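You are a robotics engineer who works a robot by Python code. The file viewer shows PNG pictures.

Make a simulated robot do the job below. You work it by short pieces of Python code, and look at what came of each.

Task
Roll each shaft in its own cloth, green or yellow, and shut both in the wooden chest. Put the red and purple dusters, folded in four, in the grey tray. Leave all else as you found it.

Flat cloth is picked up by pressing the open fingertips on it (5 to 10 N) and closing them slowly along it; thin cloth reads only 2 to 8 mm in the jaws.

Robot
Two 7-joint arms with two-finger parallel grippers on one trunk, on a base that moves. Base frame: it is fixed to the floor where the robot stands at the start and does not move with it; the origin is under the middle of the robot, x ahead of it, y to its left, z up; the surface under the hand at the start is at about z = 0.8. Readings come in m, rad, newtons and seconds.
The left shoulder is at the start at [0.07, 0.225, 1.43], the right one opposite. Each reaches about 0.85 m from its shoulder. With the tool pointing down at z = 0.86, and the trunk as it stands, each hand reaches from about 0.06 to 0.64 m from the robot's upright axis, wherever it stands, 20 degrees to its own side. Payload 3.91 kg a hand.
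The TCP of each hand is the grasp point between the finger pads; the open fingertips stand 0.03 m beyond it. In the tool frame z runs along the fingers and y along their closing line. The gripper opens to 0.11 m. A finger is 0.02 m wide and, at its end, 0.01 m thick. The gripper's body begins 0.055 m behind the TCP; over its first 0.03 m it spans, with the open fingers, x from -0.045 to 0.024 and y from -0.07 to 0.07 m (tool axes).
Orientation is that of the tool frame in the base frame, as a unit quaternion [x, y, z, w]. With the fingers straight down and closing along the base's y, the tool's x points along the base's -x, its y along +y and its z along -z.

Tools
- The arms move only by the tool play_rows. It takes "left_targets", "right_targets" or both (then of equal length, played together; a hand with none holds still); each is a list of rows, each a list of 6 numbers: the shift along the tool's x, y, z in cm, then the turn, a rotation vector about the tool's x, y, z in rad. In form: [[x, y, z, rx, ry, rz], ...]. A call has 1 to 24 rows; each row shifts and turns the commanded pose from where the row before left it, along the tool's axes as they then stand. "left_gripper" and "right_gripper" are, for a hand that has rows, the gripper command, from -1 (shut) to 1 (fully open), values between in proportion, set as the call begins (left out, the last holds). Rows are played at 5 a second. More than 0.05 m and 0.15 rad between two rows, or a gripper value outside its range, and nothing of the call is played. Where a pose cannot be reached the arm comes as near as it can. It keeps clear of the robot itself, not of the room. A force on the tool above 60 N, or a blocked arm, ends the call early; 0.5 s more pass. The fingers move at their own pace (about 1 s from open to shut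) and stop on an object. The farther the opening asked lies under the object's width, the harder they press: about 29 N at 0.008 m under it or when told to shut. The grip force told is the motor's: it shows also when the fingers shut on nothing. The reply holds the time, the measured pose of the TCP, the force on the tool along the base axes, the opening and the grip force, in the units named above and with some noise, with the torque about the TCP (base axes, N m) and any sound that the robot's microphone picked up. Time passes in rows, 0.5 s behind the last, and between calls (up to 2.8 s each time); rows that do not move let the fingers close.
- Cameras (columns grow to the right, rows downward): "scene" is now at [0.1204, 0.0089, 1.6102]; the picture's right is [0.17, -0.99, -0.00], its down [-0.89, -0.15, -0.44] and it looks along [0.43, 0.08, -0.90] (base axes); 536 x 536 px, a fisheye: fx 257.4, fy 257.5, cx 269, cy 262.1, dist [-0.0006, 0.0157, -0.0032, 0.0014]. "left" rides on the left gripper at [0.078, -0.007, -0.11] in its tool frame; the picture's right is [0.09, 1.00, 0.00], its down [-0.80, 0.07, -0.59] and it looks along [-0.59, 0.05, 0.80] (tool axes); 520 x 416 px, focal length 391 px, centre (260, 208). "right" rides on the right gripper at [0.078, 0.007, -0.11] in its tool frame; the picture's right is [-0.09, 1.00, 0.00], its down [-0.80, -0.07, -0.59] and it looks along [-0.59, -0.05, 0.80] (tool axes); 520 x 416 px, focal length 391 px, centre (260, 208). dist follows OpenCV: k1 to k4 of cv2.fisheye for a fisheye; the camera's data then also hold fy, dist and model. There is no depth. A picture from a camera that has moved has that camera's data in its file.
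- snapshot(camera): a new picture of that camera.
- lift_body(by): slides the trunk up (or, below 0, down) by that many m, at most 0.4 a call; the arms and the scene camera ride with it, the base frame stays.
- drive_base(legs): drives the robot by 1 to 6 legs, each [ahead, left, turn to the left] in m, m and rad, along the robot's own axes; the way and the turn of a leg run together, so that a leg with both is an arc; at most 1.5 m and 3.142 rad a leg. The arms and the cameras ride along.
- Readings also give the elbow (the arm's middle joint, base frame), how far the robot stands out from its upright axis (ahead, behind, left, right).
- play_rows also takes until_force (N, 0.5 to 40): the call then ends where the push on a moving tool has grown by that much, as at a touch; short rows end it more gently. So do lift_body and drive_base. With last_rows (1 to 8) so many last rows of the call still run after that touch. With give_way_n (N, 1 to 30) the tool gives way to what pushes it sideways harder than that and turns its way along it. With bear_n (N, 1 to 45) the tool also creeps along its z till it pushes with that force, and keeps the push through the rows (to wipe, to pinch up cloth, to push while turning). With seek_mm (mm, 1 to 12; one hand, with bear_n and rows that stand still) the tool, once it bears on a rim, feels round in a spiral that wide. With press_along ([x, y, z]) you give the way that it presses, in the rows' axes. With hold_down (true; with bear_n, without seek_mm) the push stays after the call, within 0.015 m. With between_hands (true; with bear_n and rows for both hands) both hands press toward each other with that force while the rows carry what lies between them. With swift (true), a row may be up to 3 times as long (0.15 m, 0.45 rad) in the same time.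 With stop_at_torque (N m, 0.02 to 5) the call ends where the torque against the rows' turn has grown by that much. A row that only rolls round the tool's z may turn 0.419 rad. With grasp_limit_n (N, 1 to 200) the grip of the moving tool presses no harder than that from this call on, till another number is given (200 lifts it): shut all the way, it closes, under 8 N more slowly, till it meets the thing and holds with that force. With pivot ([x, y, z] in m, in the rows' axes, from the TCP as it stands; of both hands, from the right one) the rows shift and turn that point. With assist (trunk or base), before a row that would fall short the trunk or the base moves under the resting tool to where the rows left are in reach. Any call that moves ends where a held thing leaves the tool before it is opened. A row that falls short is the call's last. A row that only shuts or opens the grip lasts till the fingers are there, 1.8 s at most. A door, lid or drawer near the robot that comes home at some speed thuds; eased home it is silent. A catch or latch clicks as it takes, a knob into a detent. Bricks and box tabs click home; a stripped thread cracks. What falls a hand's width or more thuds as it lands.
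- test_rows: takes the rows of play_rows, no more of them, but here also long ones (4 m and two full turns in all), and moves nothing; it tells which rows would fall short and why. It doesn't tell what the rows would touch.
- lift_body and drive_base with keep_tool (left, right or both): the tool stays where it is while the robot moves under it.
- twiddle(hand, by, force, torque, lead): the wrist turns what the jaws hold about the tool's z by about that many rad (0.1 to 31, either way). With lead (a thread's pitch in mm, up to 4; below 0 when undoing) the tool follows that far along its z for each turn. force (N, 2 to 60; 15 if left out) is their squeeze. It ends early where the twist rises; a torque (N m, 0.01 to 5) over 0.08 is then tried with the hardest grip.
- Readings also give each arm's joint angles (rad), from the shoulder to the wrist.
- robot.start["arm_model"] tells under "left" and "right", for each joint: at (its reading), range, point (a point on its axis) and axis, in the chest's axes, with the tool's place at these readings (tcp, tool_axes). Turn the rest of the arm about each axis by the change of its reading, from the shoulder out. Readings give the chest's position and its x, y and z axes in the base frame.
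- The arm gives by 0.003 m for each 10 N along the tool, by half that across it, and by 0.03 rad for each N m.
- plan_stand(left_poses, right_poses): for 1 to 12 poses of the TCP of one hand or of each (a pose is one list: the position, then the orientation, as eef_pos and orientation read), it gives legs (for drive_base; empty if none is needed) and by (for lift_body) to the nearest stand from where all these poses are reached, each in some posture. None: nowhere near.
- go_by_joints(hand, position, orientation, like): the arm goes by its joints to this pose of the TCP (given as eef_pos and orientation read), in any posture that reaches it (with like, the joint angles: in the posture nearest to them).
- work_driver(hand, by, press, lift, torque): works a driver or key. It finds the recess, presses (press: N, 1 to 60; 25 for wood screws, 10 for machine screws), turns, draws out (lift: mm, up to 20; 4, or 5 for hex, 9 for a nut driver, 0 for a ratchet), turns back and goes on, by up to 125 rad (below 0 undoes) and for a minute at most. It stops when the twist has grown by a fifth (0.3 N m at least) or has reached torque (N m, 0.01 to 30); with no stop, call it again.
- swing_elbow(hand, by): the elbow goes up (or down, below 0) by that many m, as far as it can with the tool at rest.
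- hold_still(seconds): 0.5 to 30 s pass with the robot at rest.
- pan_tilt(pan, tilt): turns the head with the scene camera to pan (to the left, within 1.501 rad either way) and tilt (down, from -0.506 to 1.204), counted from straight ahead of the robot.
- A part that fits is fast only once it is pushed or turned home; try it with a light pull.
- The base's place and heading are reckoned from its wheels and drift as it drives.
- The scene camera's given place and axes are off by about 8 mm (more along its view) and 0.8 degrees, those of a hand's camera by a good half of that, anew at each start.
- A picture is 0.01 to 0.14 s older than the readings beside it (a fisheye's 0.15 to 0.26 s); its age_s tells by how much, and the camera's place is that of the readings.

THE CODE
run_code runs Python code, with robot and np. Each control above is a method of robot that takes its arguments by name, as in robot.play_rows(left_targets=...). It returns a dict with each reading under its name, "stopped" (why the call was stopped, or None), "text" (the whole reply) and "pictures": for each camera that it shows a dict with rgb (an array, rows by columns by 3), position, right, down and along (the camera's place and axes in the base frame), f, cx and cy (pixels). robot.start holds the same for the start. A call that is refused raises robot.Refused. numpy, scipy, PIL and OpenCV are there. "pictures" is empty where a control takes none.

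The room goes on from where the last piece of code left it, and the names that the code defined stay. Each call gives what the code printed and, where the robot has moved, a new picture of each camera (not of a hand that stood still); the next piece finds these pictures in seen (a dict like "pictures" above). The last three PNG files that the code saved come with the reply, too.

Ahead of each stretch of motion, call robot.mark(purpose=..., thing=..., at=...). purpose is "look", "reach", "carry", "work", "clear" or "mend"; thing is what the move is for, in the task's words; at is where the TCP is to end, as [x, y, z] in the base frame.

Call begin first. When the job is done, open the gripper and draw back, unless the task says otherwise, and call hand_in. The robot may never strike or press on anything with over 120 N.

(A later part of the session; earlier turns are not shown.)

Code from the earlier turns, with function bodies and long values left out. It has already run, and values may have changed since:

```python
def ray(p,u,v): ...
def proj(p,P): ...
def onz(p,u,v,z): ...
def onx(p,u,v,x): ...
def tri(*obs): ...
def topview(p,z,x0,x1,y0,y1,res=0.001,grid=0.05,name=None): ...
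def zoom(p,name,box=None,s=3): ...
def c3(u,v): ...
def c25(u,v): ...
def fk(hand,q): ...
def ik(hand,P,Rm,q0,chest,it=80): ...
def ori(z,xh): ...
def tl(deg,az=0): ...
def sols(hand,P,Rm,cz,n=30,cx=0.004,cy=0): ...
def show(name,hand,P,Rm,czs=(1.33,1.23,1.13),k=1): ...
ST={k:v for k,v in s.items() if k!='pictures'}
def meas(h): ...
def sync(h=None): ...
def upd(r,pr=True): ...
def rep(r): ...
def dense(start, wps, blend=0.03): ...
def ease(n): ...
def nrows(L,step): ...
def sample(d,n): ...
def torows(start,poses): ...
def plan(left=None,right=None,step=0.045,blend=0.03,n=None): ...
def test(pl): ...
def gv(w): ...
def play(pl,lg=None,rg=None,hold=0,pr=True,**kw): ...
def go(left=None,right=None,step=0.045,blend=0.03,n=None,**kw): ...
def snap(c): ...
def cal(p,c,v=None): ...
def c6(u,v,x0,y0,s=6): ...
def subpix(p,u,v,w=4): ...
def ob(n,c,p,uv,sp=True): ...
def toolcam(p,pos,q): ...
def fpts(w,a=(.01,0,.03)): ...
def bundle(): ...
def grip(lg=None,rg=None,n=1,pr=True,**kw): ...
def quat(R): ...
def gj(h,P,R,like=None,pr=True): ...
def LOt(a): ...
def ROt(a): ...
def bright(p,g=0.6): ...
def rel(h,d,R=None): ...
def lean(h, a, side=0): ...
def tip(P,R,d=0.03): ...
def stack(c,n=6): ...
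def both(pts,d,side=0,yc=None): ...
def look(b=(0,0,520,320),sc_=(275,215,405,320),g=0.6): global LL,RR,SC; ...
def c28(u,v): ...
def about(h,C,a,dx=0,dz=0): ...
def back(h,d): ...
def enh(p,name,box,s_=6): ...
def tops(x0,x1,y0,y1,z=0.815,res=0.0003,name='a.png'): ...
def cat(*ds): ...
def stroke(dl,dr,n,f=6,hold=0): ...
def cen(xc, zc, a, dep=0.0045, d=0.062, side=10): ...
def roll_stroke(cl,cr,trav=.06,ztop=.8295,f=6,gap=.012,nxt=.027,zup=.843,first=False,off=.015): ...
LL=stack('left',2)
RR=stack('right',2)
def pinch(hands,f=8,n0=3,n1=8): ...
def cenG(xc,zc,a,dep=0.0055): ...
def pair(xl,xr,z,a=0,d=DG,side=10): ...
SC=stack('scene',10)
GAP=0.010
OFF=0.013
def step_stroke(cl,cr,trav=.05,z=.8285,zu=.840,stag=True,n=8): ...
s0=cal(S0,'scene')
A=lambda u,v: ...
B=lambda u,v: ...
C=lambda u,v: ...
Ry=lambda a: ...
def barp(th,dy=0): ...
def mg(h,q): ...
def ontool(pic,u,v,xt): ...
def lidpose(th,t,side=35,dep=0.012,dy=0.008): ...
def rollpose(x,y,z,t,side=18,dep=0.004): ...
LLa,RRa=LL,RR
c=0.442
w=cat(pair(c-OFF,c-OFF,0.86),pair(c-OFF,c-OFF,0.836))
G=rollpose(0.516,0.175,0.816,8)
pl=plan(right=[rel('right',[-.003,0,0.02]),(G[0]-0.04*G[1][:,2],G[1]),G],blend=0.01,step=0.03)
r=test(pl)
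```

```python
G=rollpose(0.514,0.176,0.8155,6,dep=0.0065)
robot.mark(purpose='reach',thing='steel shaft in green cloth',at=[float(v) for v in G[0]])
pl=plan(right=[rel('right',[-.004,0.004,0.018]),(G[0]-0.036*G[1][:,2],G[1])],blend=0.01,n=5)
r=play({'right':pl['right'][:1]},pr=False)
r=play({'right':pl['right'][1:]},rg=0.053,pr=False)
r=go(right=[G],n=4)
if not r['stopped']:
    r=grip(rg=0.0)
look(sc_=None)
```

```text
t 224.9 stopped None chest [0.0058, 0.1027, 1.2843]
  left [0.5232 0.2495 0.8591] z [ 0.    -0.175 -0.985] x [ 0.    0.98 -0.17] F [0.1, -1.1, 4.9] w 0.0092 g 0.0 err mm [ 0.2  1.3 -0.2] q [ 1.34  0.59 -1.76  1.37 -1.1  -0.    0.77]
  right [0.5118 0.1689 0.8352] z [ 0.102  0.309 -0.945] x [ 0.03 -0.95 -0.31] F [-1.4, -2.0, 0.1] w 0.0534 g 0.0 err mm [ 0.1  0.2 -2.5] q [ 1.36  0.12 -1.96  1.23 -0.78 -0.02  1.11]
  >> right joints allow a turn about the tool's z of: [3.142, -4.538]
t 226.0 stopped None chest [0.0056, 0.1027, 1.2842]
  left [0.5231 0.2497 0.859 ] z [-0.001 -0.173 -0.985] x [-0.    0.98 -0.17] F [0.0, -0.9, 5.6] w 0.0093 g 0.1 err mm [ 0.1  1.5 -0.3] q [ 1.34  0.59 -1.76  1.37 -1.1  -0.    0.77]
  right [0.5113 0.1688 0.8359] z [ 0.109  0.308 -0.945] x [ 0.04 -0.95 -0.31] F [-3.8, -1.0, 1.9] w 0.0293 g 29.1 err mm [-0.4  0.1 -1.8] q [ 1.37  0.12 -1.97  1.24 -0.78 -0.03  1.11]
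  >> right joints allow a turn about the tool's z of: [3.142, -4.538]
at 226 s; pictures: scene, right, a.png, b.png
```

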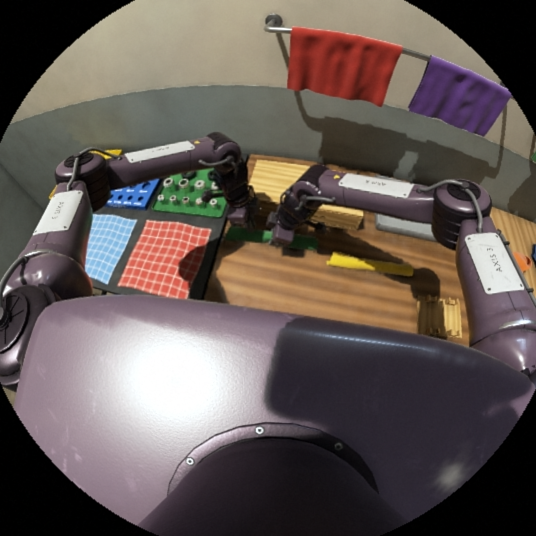

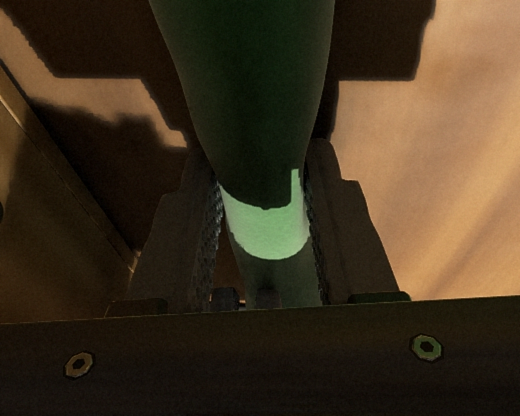

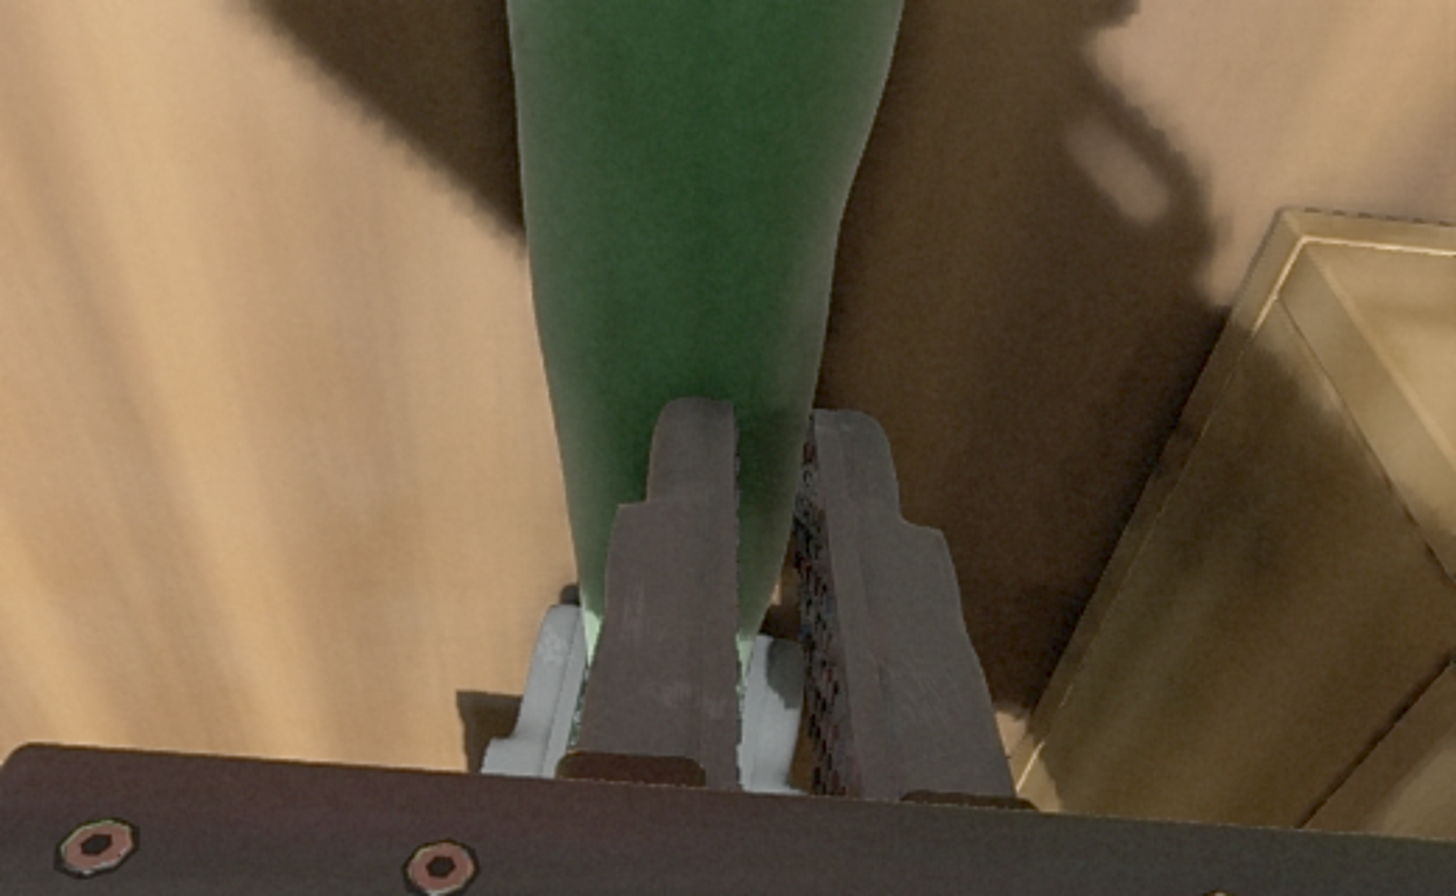

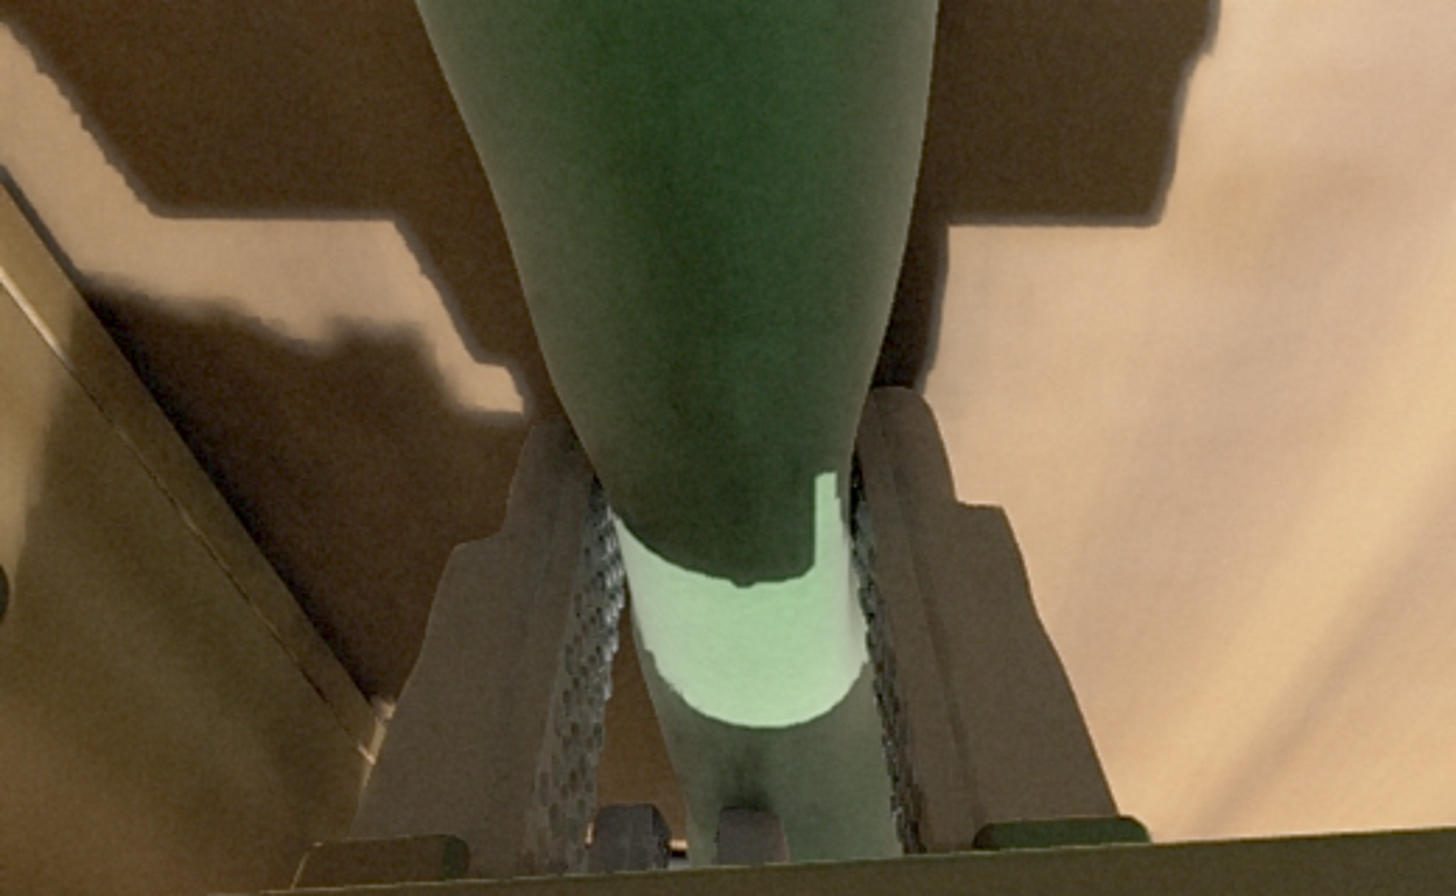

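```python
sync('left')
up=np.array([0,0,0.06])
P,R=lidpose(0,62);Lpre=(P-0.045*R[:,2]+up,R)
RW=rollpose(0.48,-0.04,0.965,8,dep=0.0065)
robot.mark(purpose='carry',thing='steel shaft in green cloth',at=[float(v) for v in RW[0]])
pl=plan(left=[rel('left',[-.002,0.008,0.05]),(np.array([0.515,0.27,0.97]),lean('left',-12,18)),(np.array([0.53,0.22,1.0]),lean('left',-40,28)),Lpre],
        right=[rel('right',[0,0,0.03]),rollpose(0.495,0.10,0.90,7,dep=0.0065),RW],blend=0.025,n=14)
r=test(pl)
if 'every row' in r['text']:
    r=play({h:pl[h][:3] for h in pl})
    if not r['stopped'] and ST['right_grip_width']>0.026:
        r=play({h:pl[h][3:] for h in pl},lg=0.028)
print(ST['right_torque'])
look(sc_=(190,130,430,300))
```

```text
test: every row is in reach
t 227.7 stopped None chest [0.0074, 0.103, 1.2827]
  left [0.5204 0.259  0.9127] z [ 0.022 -0.192 -0.981] x [ 0.01  0.98 -0.19] F [0.3, -2.0, -2.4] w 0.0093 g 0.0 err mm [ 0.1 -0.1 -2.5] q [ 1.43  0.7  -1.72  1.53 -1.17  0.01  0.81]
  right [0.509  0.1602 0.8684] z [ 0.107  0.306 -0.946] x [ 0.04 -0.95 -0.3 ] F [-1.3, 0.0, -7.6] w 0.0291 g 28.7 err mm [-0.3  0.7 -2.6] q [ 1.44  0.18 -1.95  1.36 -0.82 -0.03  1.16]
  >> left joints allow a turn about the tool's z of: [4.189, -2.269] | right joints allow a turn about the tool's z of: [2.967, -4.538]
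t 230.5 stopped None chest [0.0062, 0.1012, 1.2832]
  left [0.5614 0.1381 0.9967] z [ 0.722 -0.576 -0.385] x [ 0.51  0.82 -0.27] F [0.3, 0.9, -2.6] w 0.0283 g 0.1 err mm [-0.9 -1.1 -2.2] q [ 1.16  0.88 -1.75  1.91  0.13 -0.42  0.01]
  right [ 0.4766 -0.0488  0.9841] z [ 0.136  0.308 -0.942] x [ 0.04 -0.95 -0.31] F [-2.8, -0.4, -5.2] w 0.0291 g 28.6 err mm [-0.3 -1.5 -3. ] q [ 1.74  0.91 -1.94  1.94 -0.97  0.06  1.  ]
  >> left joints allow a turn about the tool's z of: [3.316, -4.189] | right joints allow a turn about the tool's z of: [2.094, -4.189]
[0.18, -0.12, -0.53]
at 231 s; pictures: scene, right, left, a.png, b.png, c.png
```

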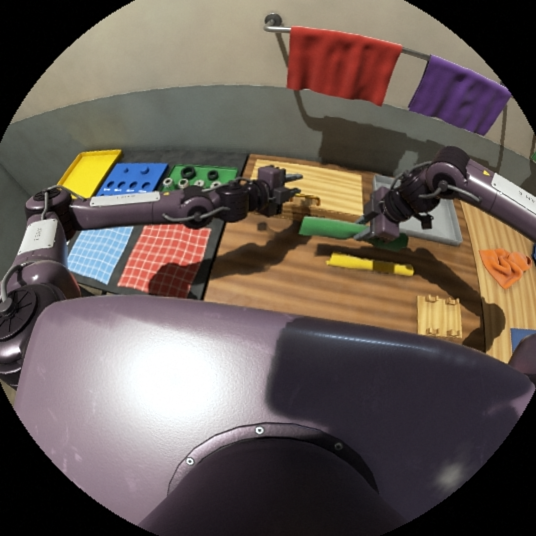

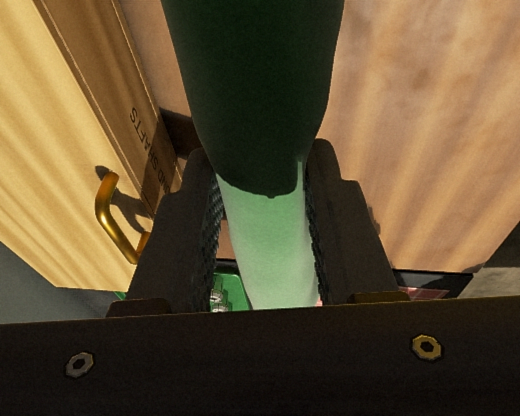

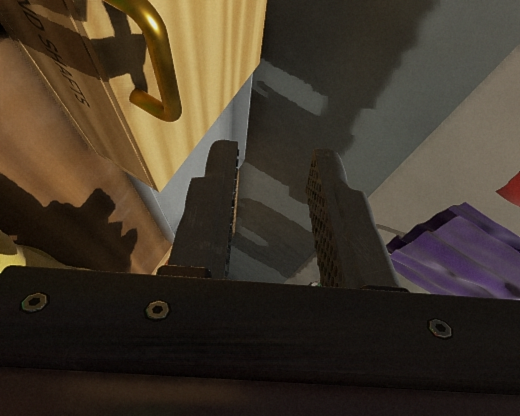

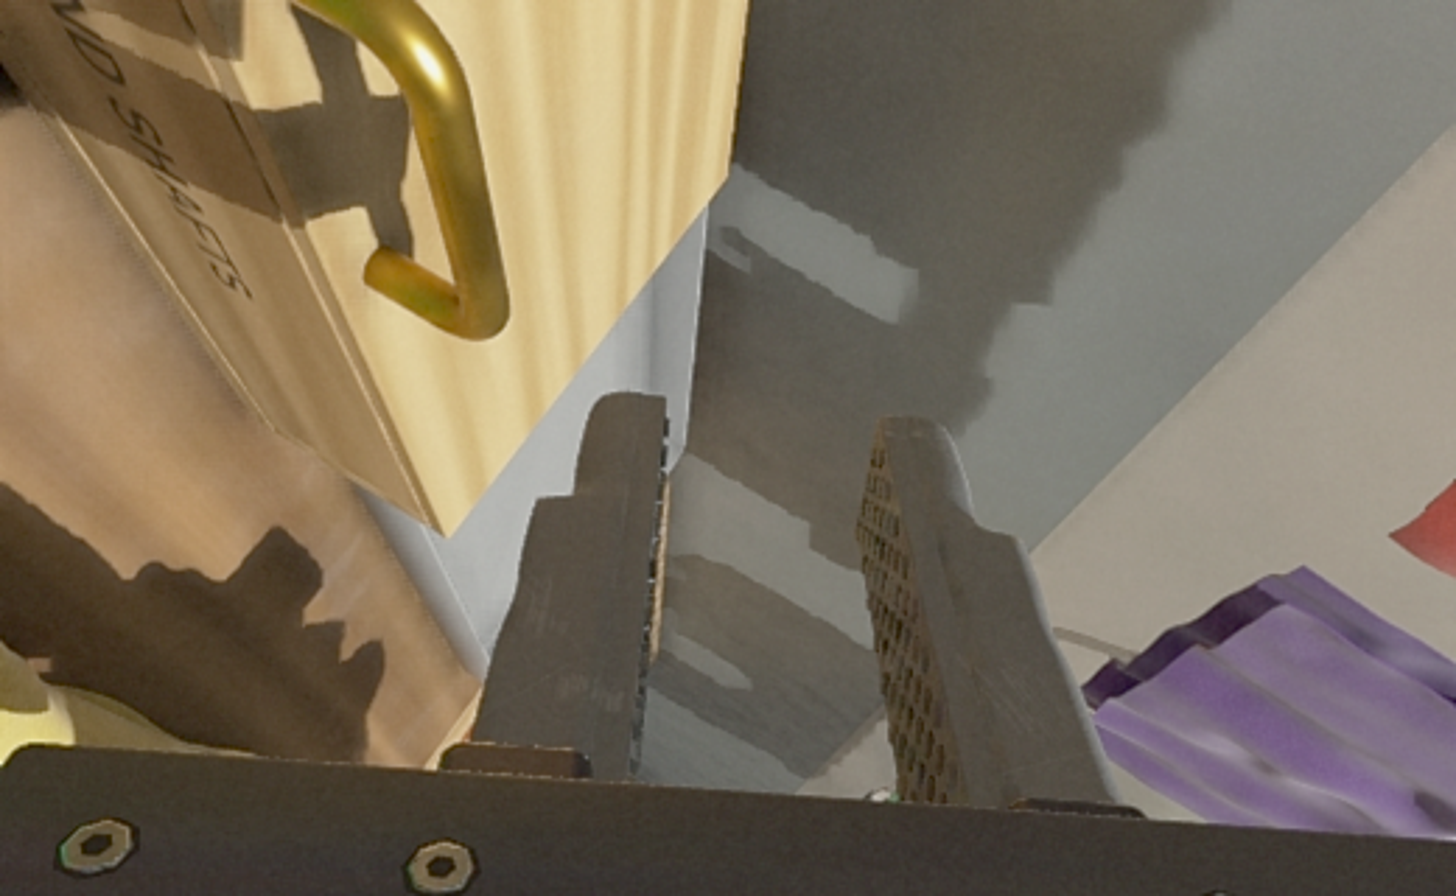

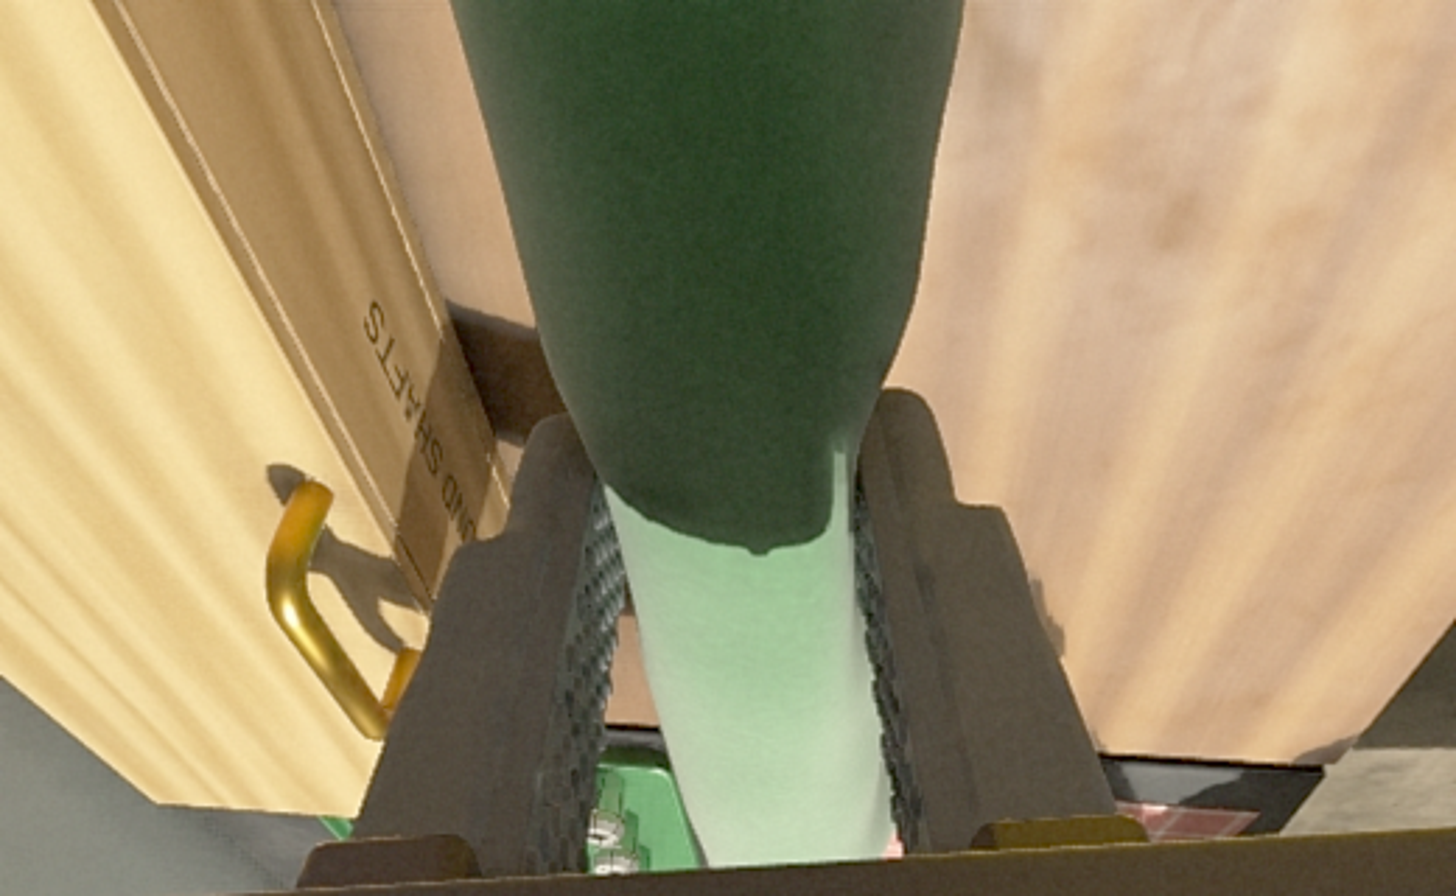

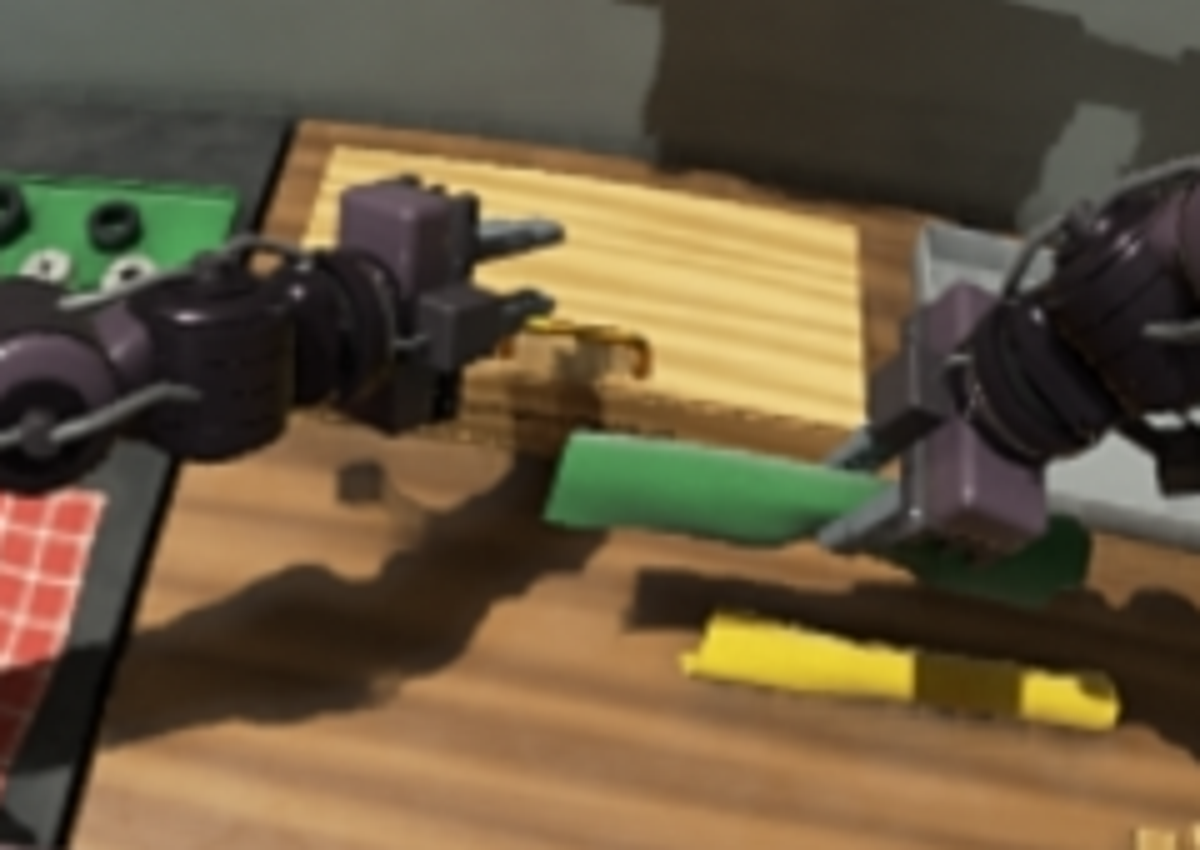

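```python
def onplane(p,u,v,y):
    o,d=ray(p,u,v);return o+d*(y-o[1])/d[1]
from scipy.optimize import least_squares
obs=[(LL,452/2.8,150/2.8),(LL,476/2.8,260/2.8),(RR,305/2.8,635/2.8),(RR,345/2.8,695/2.8)]
def res(v):
    out=[]
    for p,u,w in obs:
        o,d=ray(p,u,w);n=np.cross(d,[0,1,0]);n/=np.linalg.norm(n);out.append(n@(np.array([v[0],0,v[1]])-o))
    return out
s=least_squares(res,[.6035,.917]);print(s.x,s.fun)
print(tri((LL,384/2.8,270/2.8),(RR,316/2.8,490/2.8)))
print('lid corner BR',tri((LL,729/2.8,176/2.8),A(91,940),C(1139,312)),'FR',tri((LL,449/2.8,537/2.8),A(76,416),C(1124,630)))
print('lid BL',tri((RR,160/2.8,802/2.8),B(1039,812),C(305,213)))
```

```text
[0.5903 0.9295] [-0.0001  0.0001  0.0003 -0.0003]
(array([0.6057, 0.0577, 0.8834]), [0.0009, 0.0009])
lid corner BR (array([ 0.7686, -0.0792,  0.8824]), [0.0026, 0.001, 0.0018]) FR (array([ 0.5932, -0.0789,  0.8828]), [0.0013, 0.0017, 0.0005])
lid BL (array([0.7674, 0.2756, 0.8829]), [0.0008, 0.0015, 0.0019])
at 231 s; pictures: none, as the robot has not moved
```

```python
obs+= [A(708,558),B(672,386),C(643,478),(LLa,420/2.8,219/2.8)]
s=least_squares(res,[.6035,.917]);print(s.x,s.fun.round(4))
BAR=np.array([(s.x[0]+0.6045)/2,0.098,0]);BAR[2]=least_squares(lambda v:res([BAR[0],v[0]]),[.915]).x[0];print(BAR)
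HG=np.array([0.770,0,0.874])
if abs(BAR[0]-.604)<.004 and abs(BAR[2]-.915)<.004:
    P,R=lidpose(0,62)
    robot.mark(purpose='reach',thing='wooden chest handle',at=[float(v) for v in P])
    r=upd(robot.lift_body(by=-0.06));sync()
    pl=plan(left=[(P-0.03*R[:,2],R),(P,R)],n=4)
    r=play(pl)
    look(sc_=None)
```

```text
[0.6023 0.9172] [ 0.0001  0.0003 -0.0002 -0.0009  0.0002 -0.0004  0.0002  0.0008]
[0.6034 0.098  0.9159]
t 232.1 stopped None chest [0.0057, 0.1012, 1.2223]
  left [0.5613 0.1379 0.9381] z [ 0.722 -0.576 -0.383] x [ 0.51  0.82 -0.27] F [-0.9, 0.7, -1.6] w 0.0283 g 0.0 err mm [ -1.   -1.3 -60.8] q [ 1.17  0.88 -1.75  1.92  0.12 -0.42  0.02]
  right [ 0.476  -0.0481  0.9246] z [ 0.136  0.308 -0.942] x [ 0.04 -0.95 -0.31] F [-1.9, 0.0, -6.6] w 0.0291 g 28.7 err mm [ -0.9  -0.8 -62.5] q [ 1.75  0.91 -1.95  1.94 -0.96  0.06  1.  ]
t 233.5 stopped None chest [0.0063, 0.101, 1.2222]
  left [0.5955 0.1134 0.9194] z [ 0.723 -0.576 -0.381] x [ 0.51  0.82 -0.27] F [-1.2, 1.5, -1.5] w 0.0283 g 0.1 err mm [ 0.8  0.5 -1.1] q [ 1.15  0.74 -1.73  1.74  0.12 -0.39  0.02]
  right [ 0.4764 -0.0483  0.9239] z [ 0.134  0.307 -0.942] x [ 0.04 -0.95 -0.3 ] F [-0.7, 0.2, -5.9] w 0.0291 g 28.8 err mm [ 0.4 -0.2 -0.7] q [ 1.75  0.91 -1.95  1.94 -0.96  0.06  1.  ]
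  >> left joints allow a turn about the tool's z of: [3.491, -4.189]
at 234 s; pictures: scene, right, left, a.png, b.png
```

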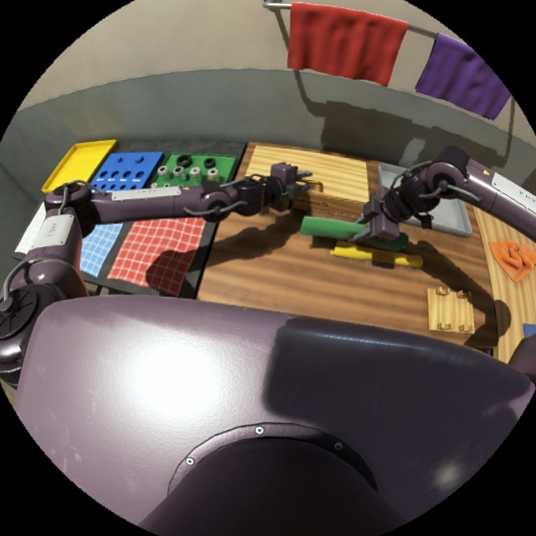

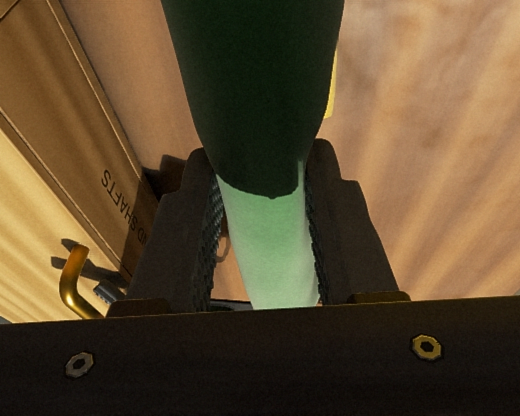

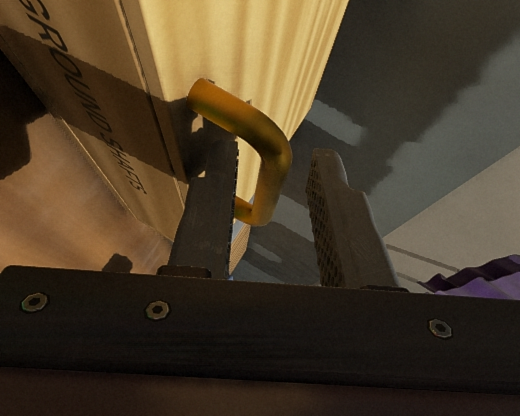

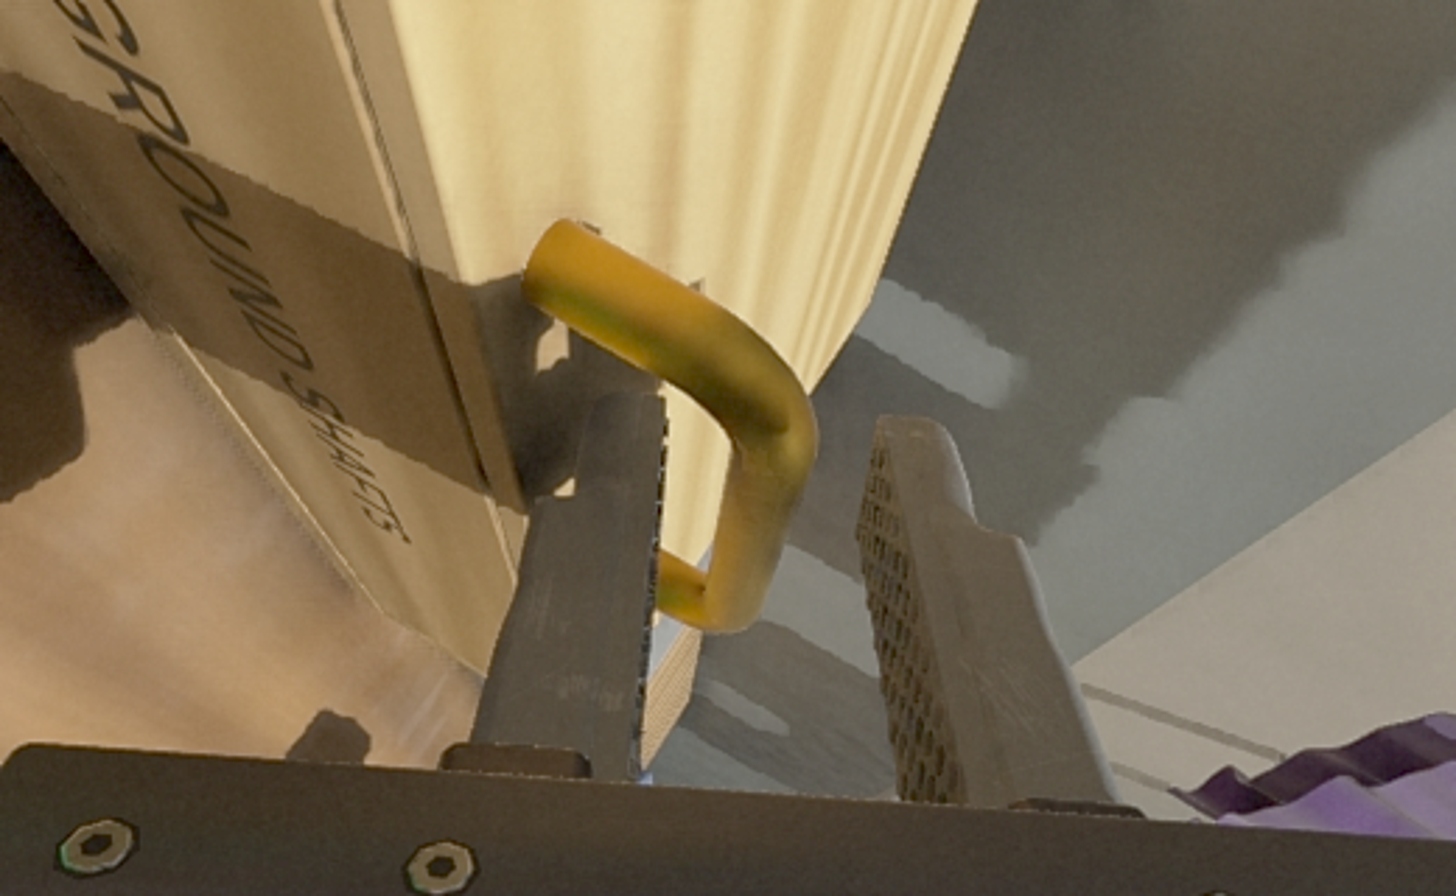

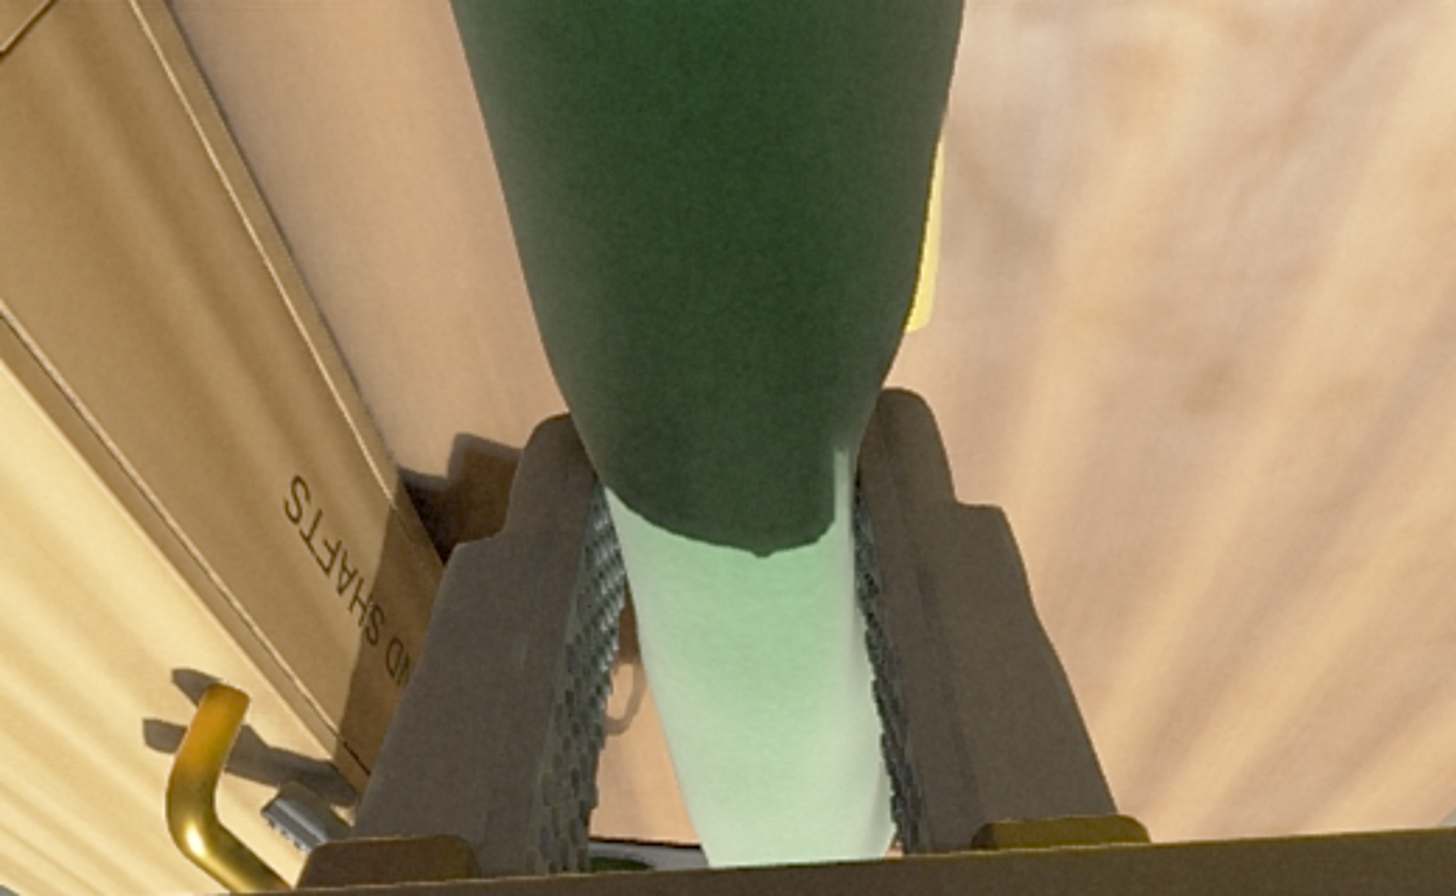

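```python
tth=lambda th:62-(62-43)*th/78
robot.mark(purpose='work',thing='wooden chest lid',at=[float(v) for v in lidpose(30,tth(30))[0]])
r=grip(lg=0.0,grasp_limit_n=14)
pl={'left':[lidpose(th,tth(th)) for th in(1,3,6,10,15,20,25,30)]}
r=play(pl)
look(sc_=(190,110,430,280))
```

```text
t 234.9 stopped None chest [0.0063, 0.1009, 1.2222]
  left [0.5944 0.1131 0.9186] z [ 0.722 -0.572 -0.39 ] x [ 0.51  0.82 -0.26] F [-0.5, 0.2, -2.3] w 0.0098 g 16.2 err mm [-0.3  0.2 -1.9] q [ 1.15  0.74 -1.73  1.75  0.11 -0.4   0.02]
  right [ 0.4764 -0.0484  0.9238] z [ 0.134  0.307 -0.942] x [ 0.04 -0.95 -0.3 ] F [-0.6, 0.3, -6.0] w 0.0291 g 29.1 err mm [ 0.4 -0.3 -0.8] q [ 1.75  0.91 -1.95  1.94 -0.96  0.06  1.  ]
  >> left joints allow a turn about the tool's z of: [3.491, -4.189]
t 236.9 stopped None chest [0.0058, 0.101, 1.2227]
  left [0.6379 0.1131 0.999 ] z [ 0.663 -0.574 -0.48 ] x [ 0.47  0.82 -0.32] F [-2.1, 0.0, -2.2] w 0.0098 g 16.1 err mm [-0.8  0.2 -0.3] q [ 1.34  0.71 -1.58  1.69 -0.33 -0.31  0.32]
  right [ 0.4763 -0.0483  0.9238] z [ 0.134  0.307 -0.942] x [ 0.04 -0.95 -0.3 ] F [-1.4, 0.4, -6.7] w 0.0291 g 28.7 err mm [ 0.3 -0.2 -0.8] q [ 1.75  0.91 -1.96  1.94 -0.96  0.06  1.  ]
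  >> left joints allow a turn about the tool's z of: [3.84, -3.84]
at 237 s; pictures: scene, left, a.png, b.png, c.png
```

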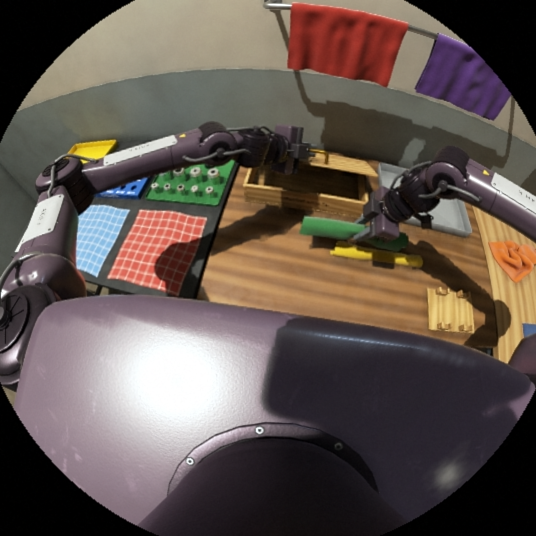

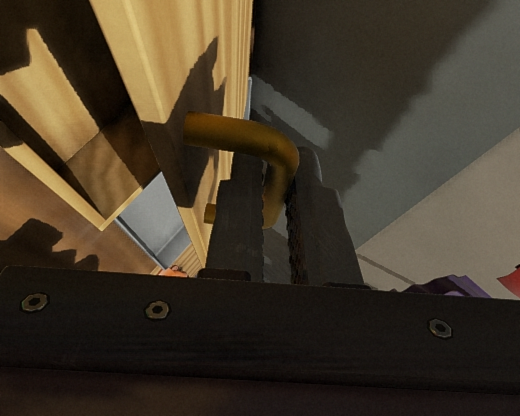

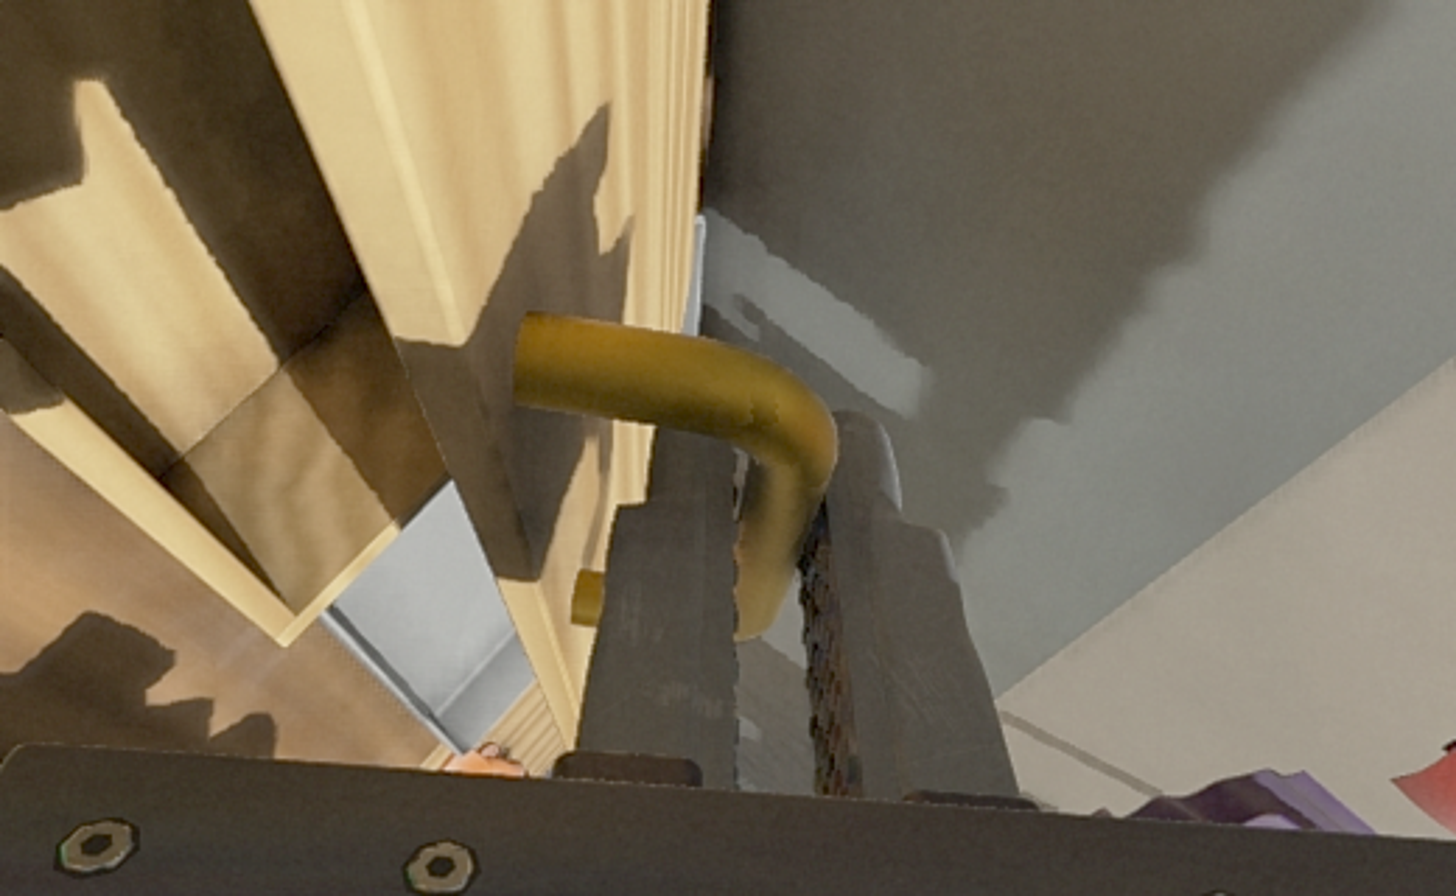

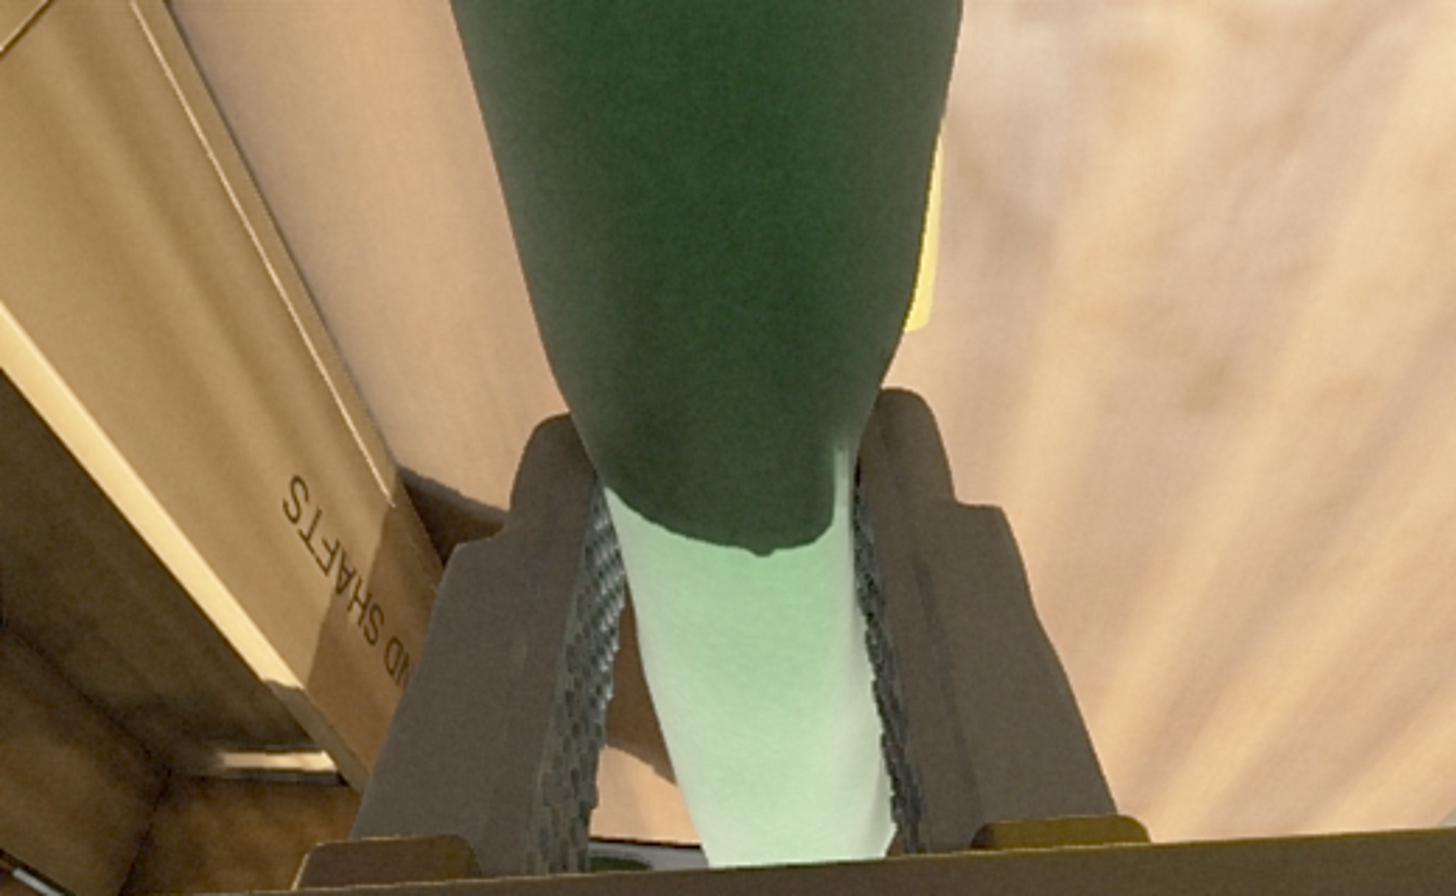

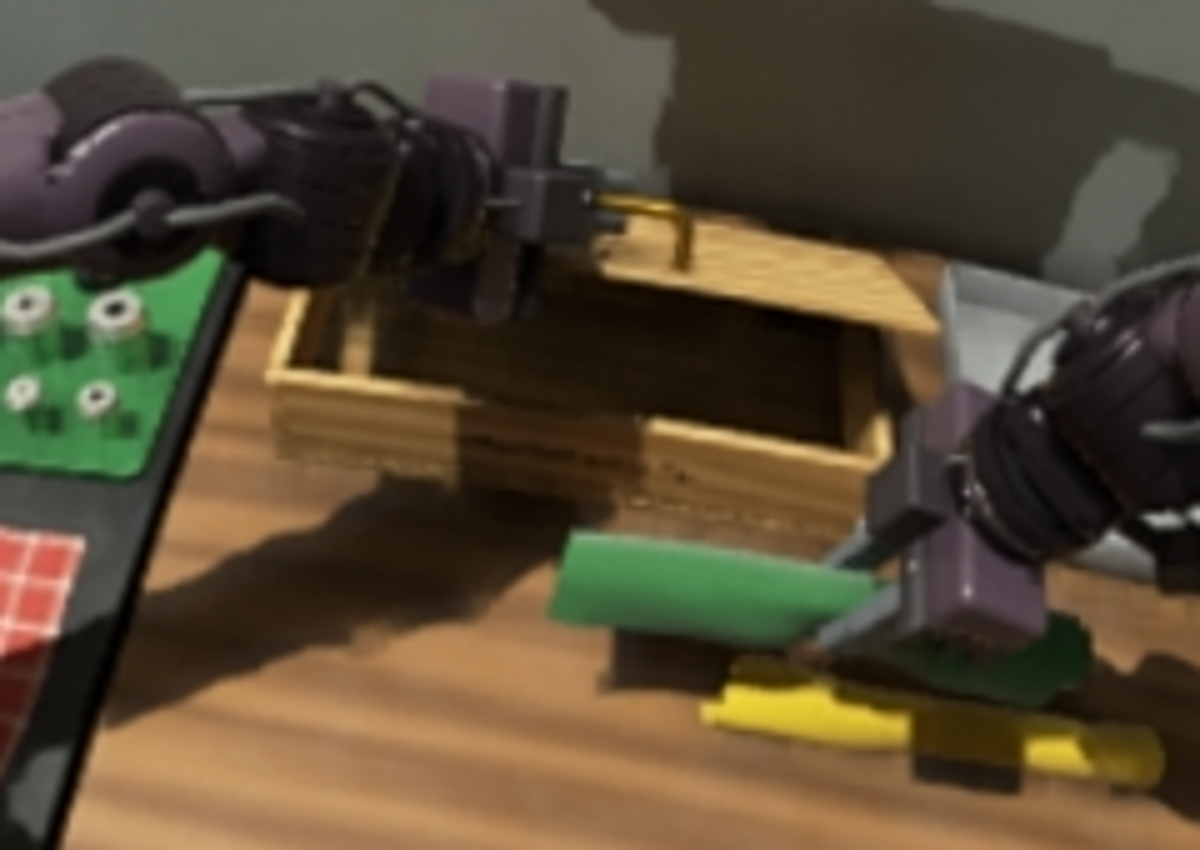

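```python
zoom(SC,'a.png',(255,0,536,140),5)
zoom(s0,'b.png',(255,40,536,200),5)
print(np.round(SC['position'],3),np.round(s0['position'],3))
```

```text
[0.12  0.112 1.403] [0.118 0.009 1.61 ]
at 237 s; pictures: a.png, b.png
```

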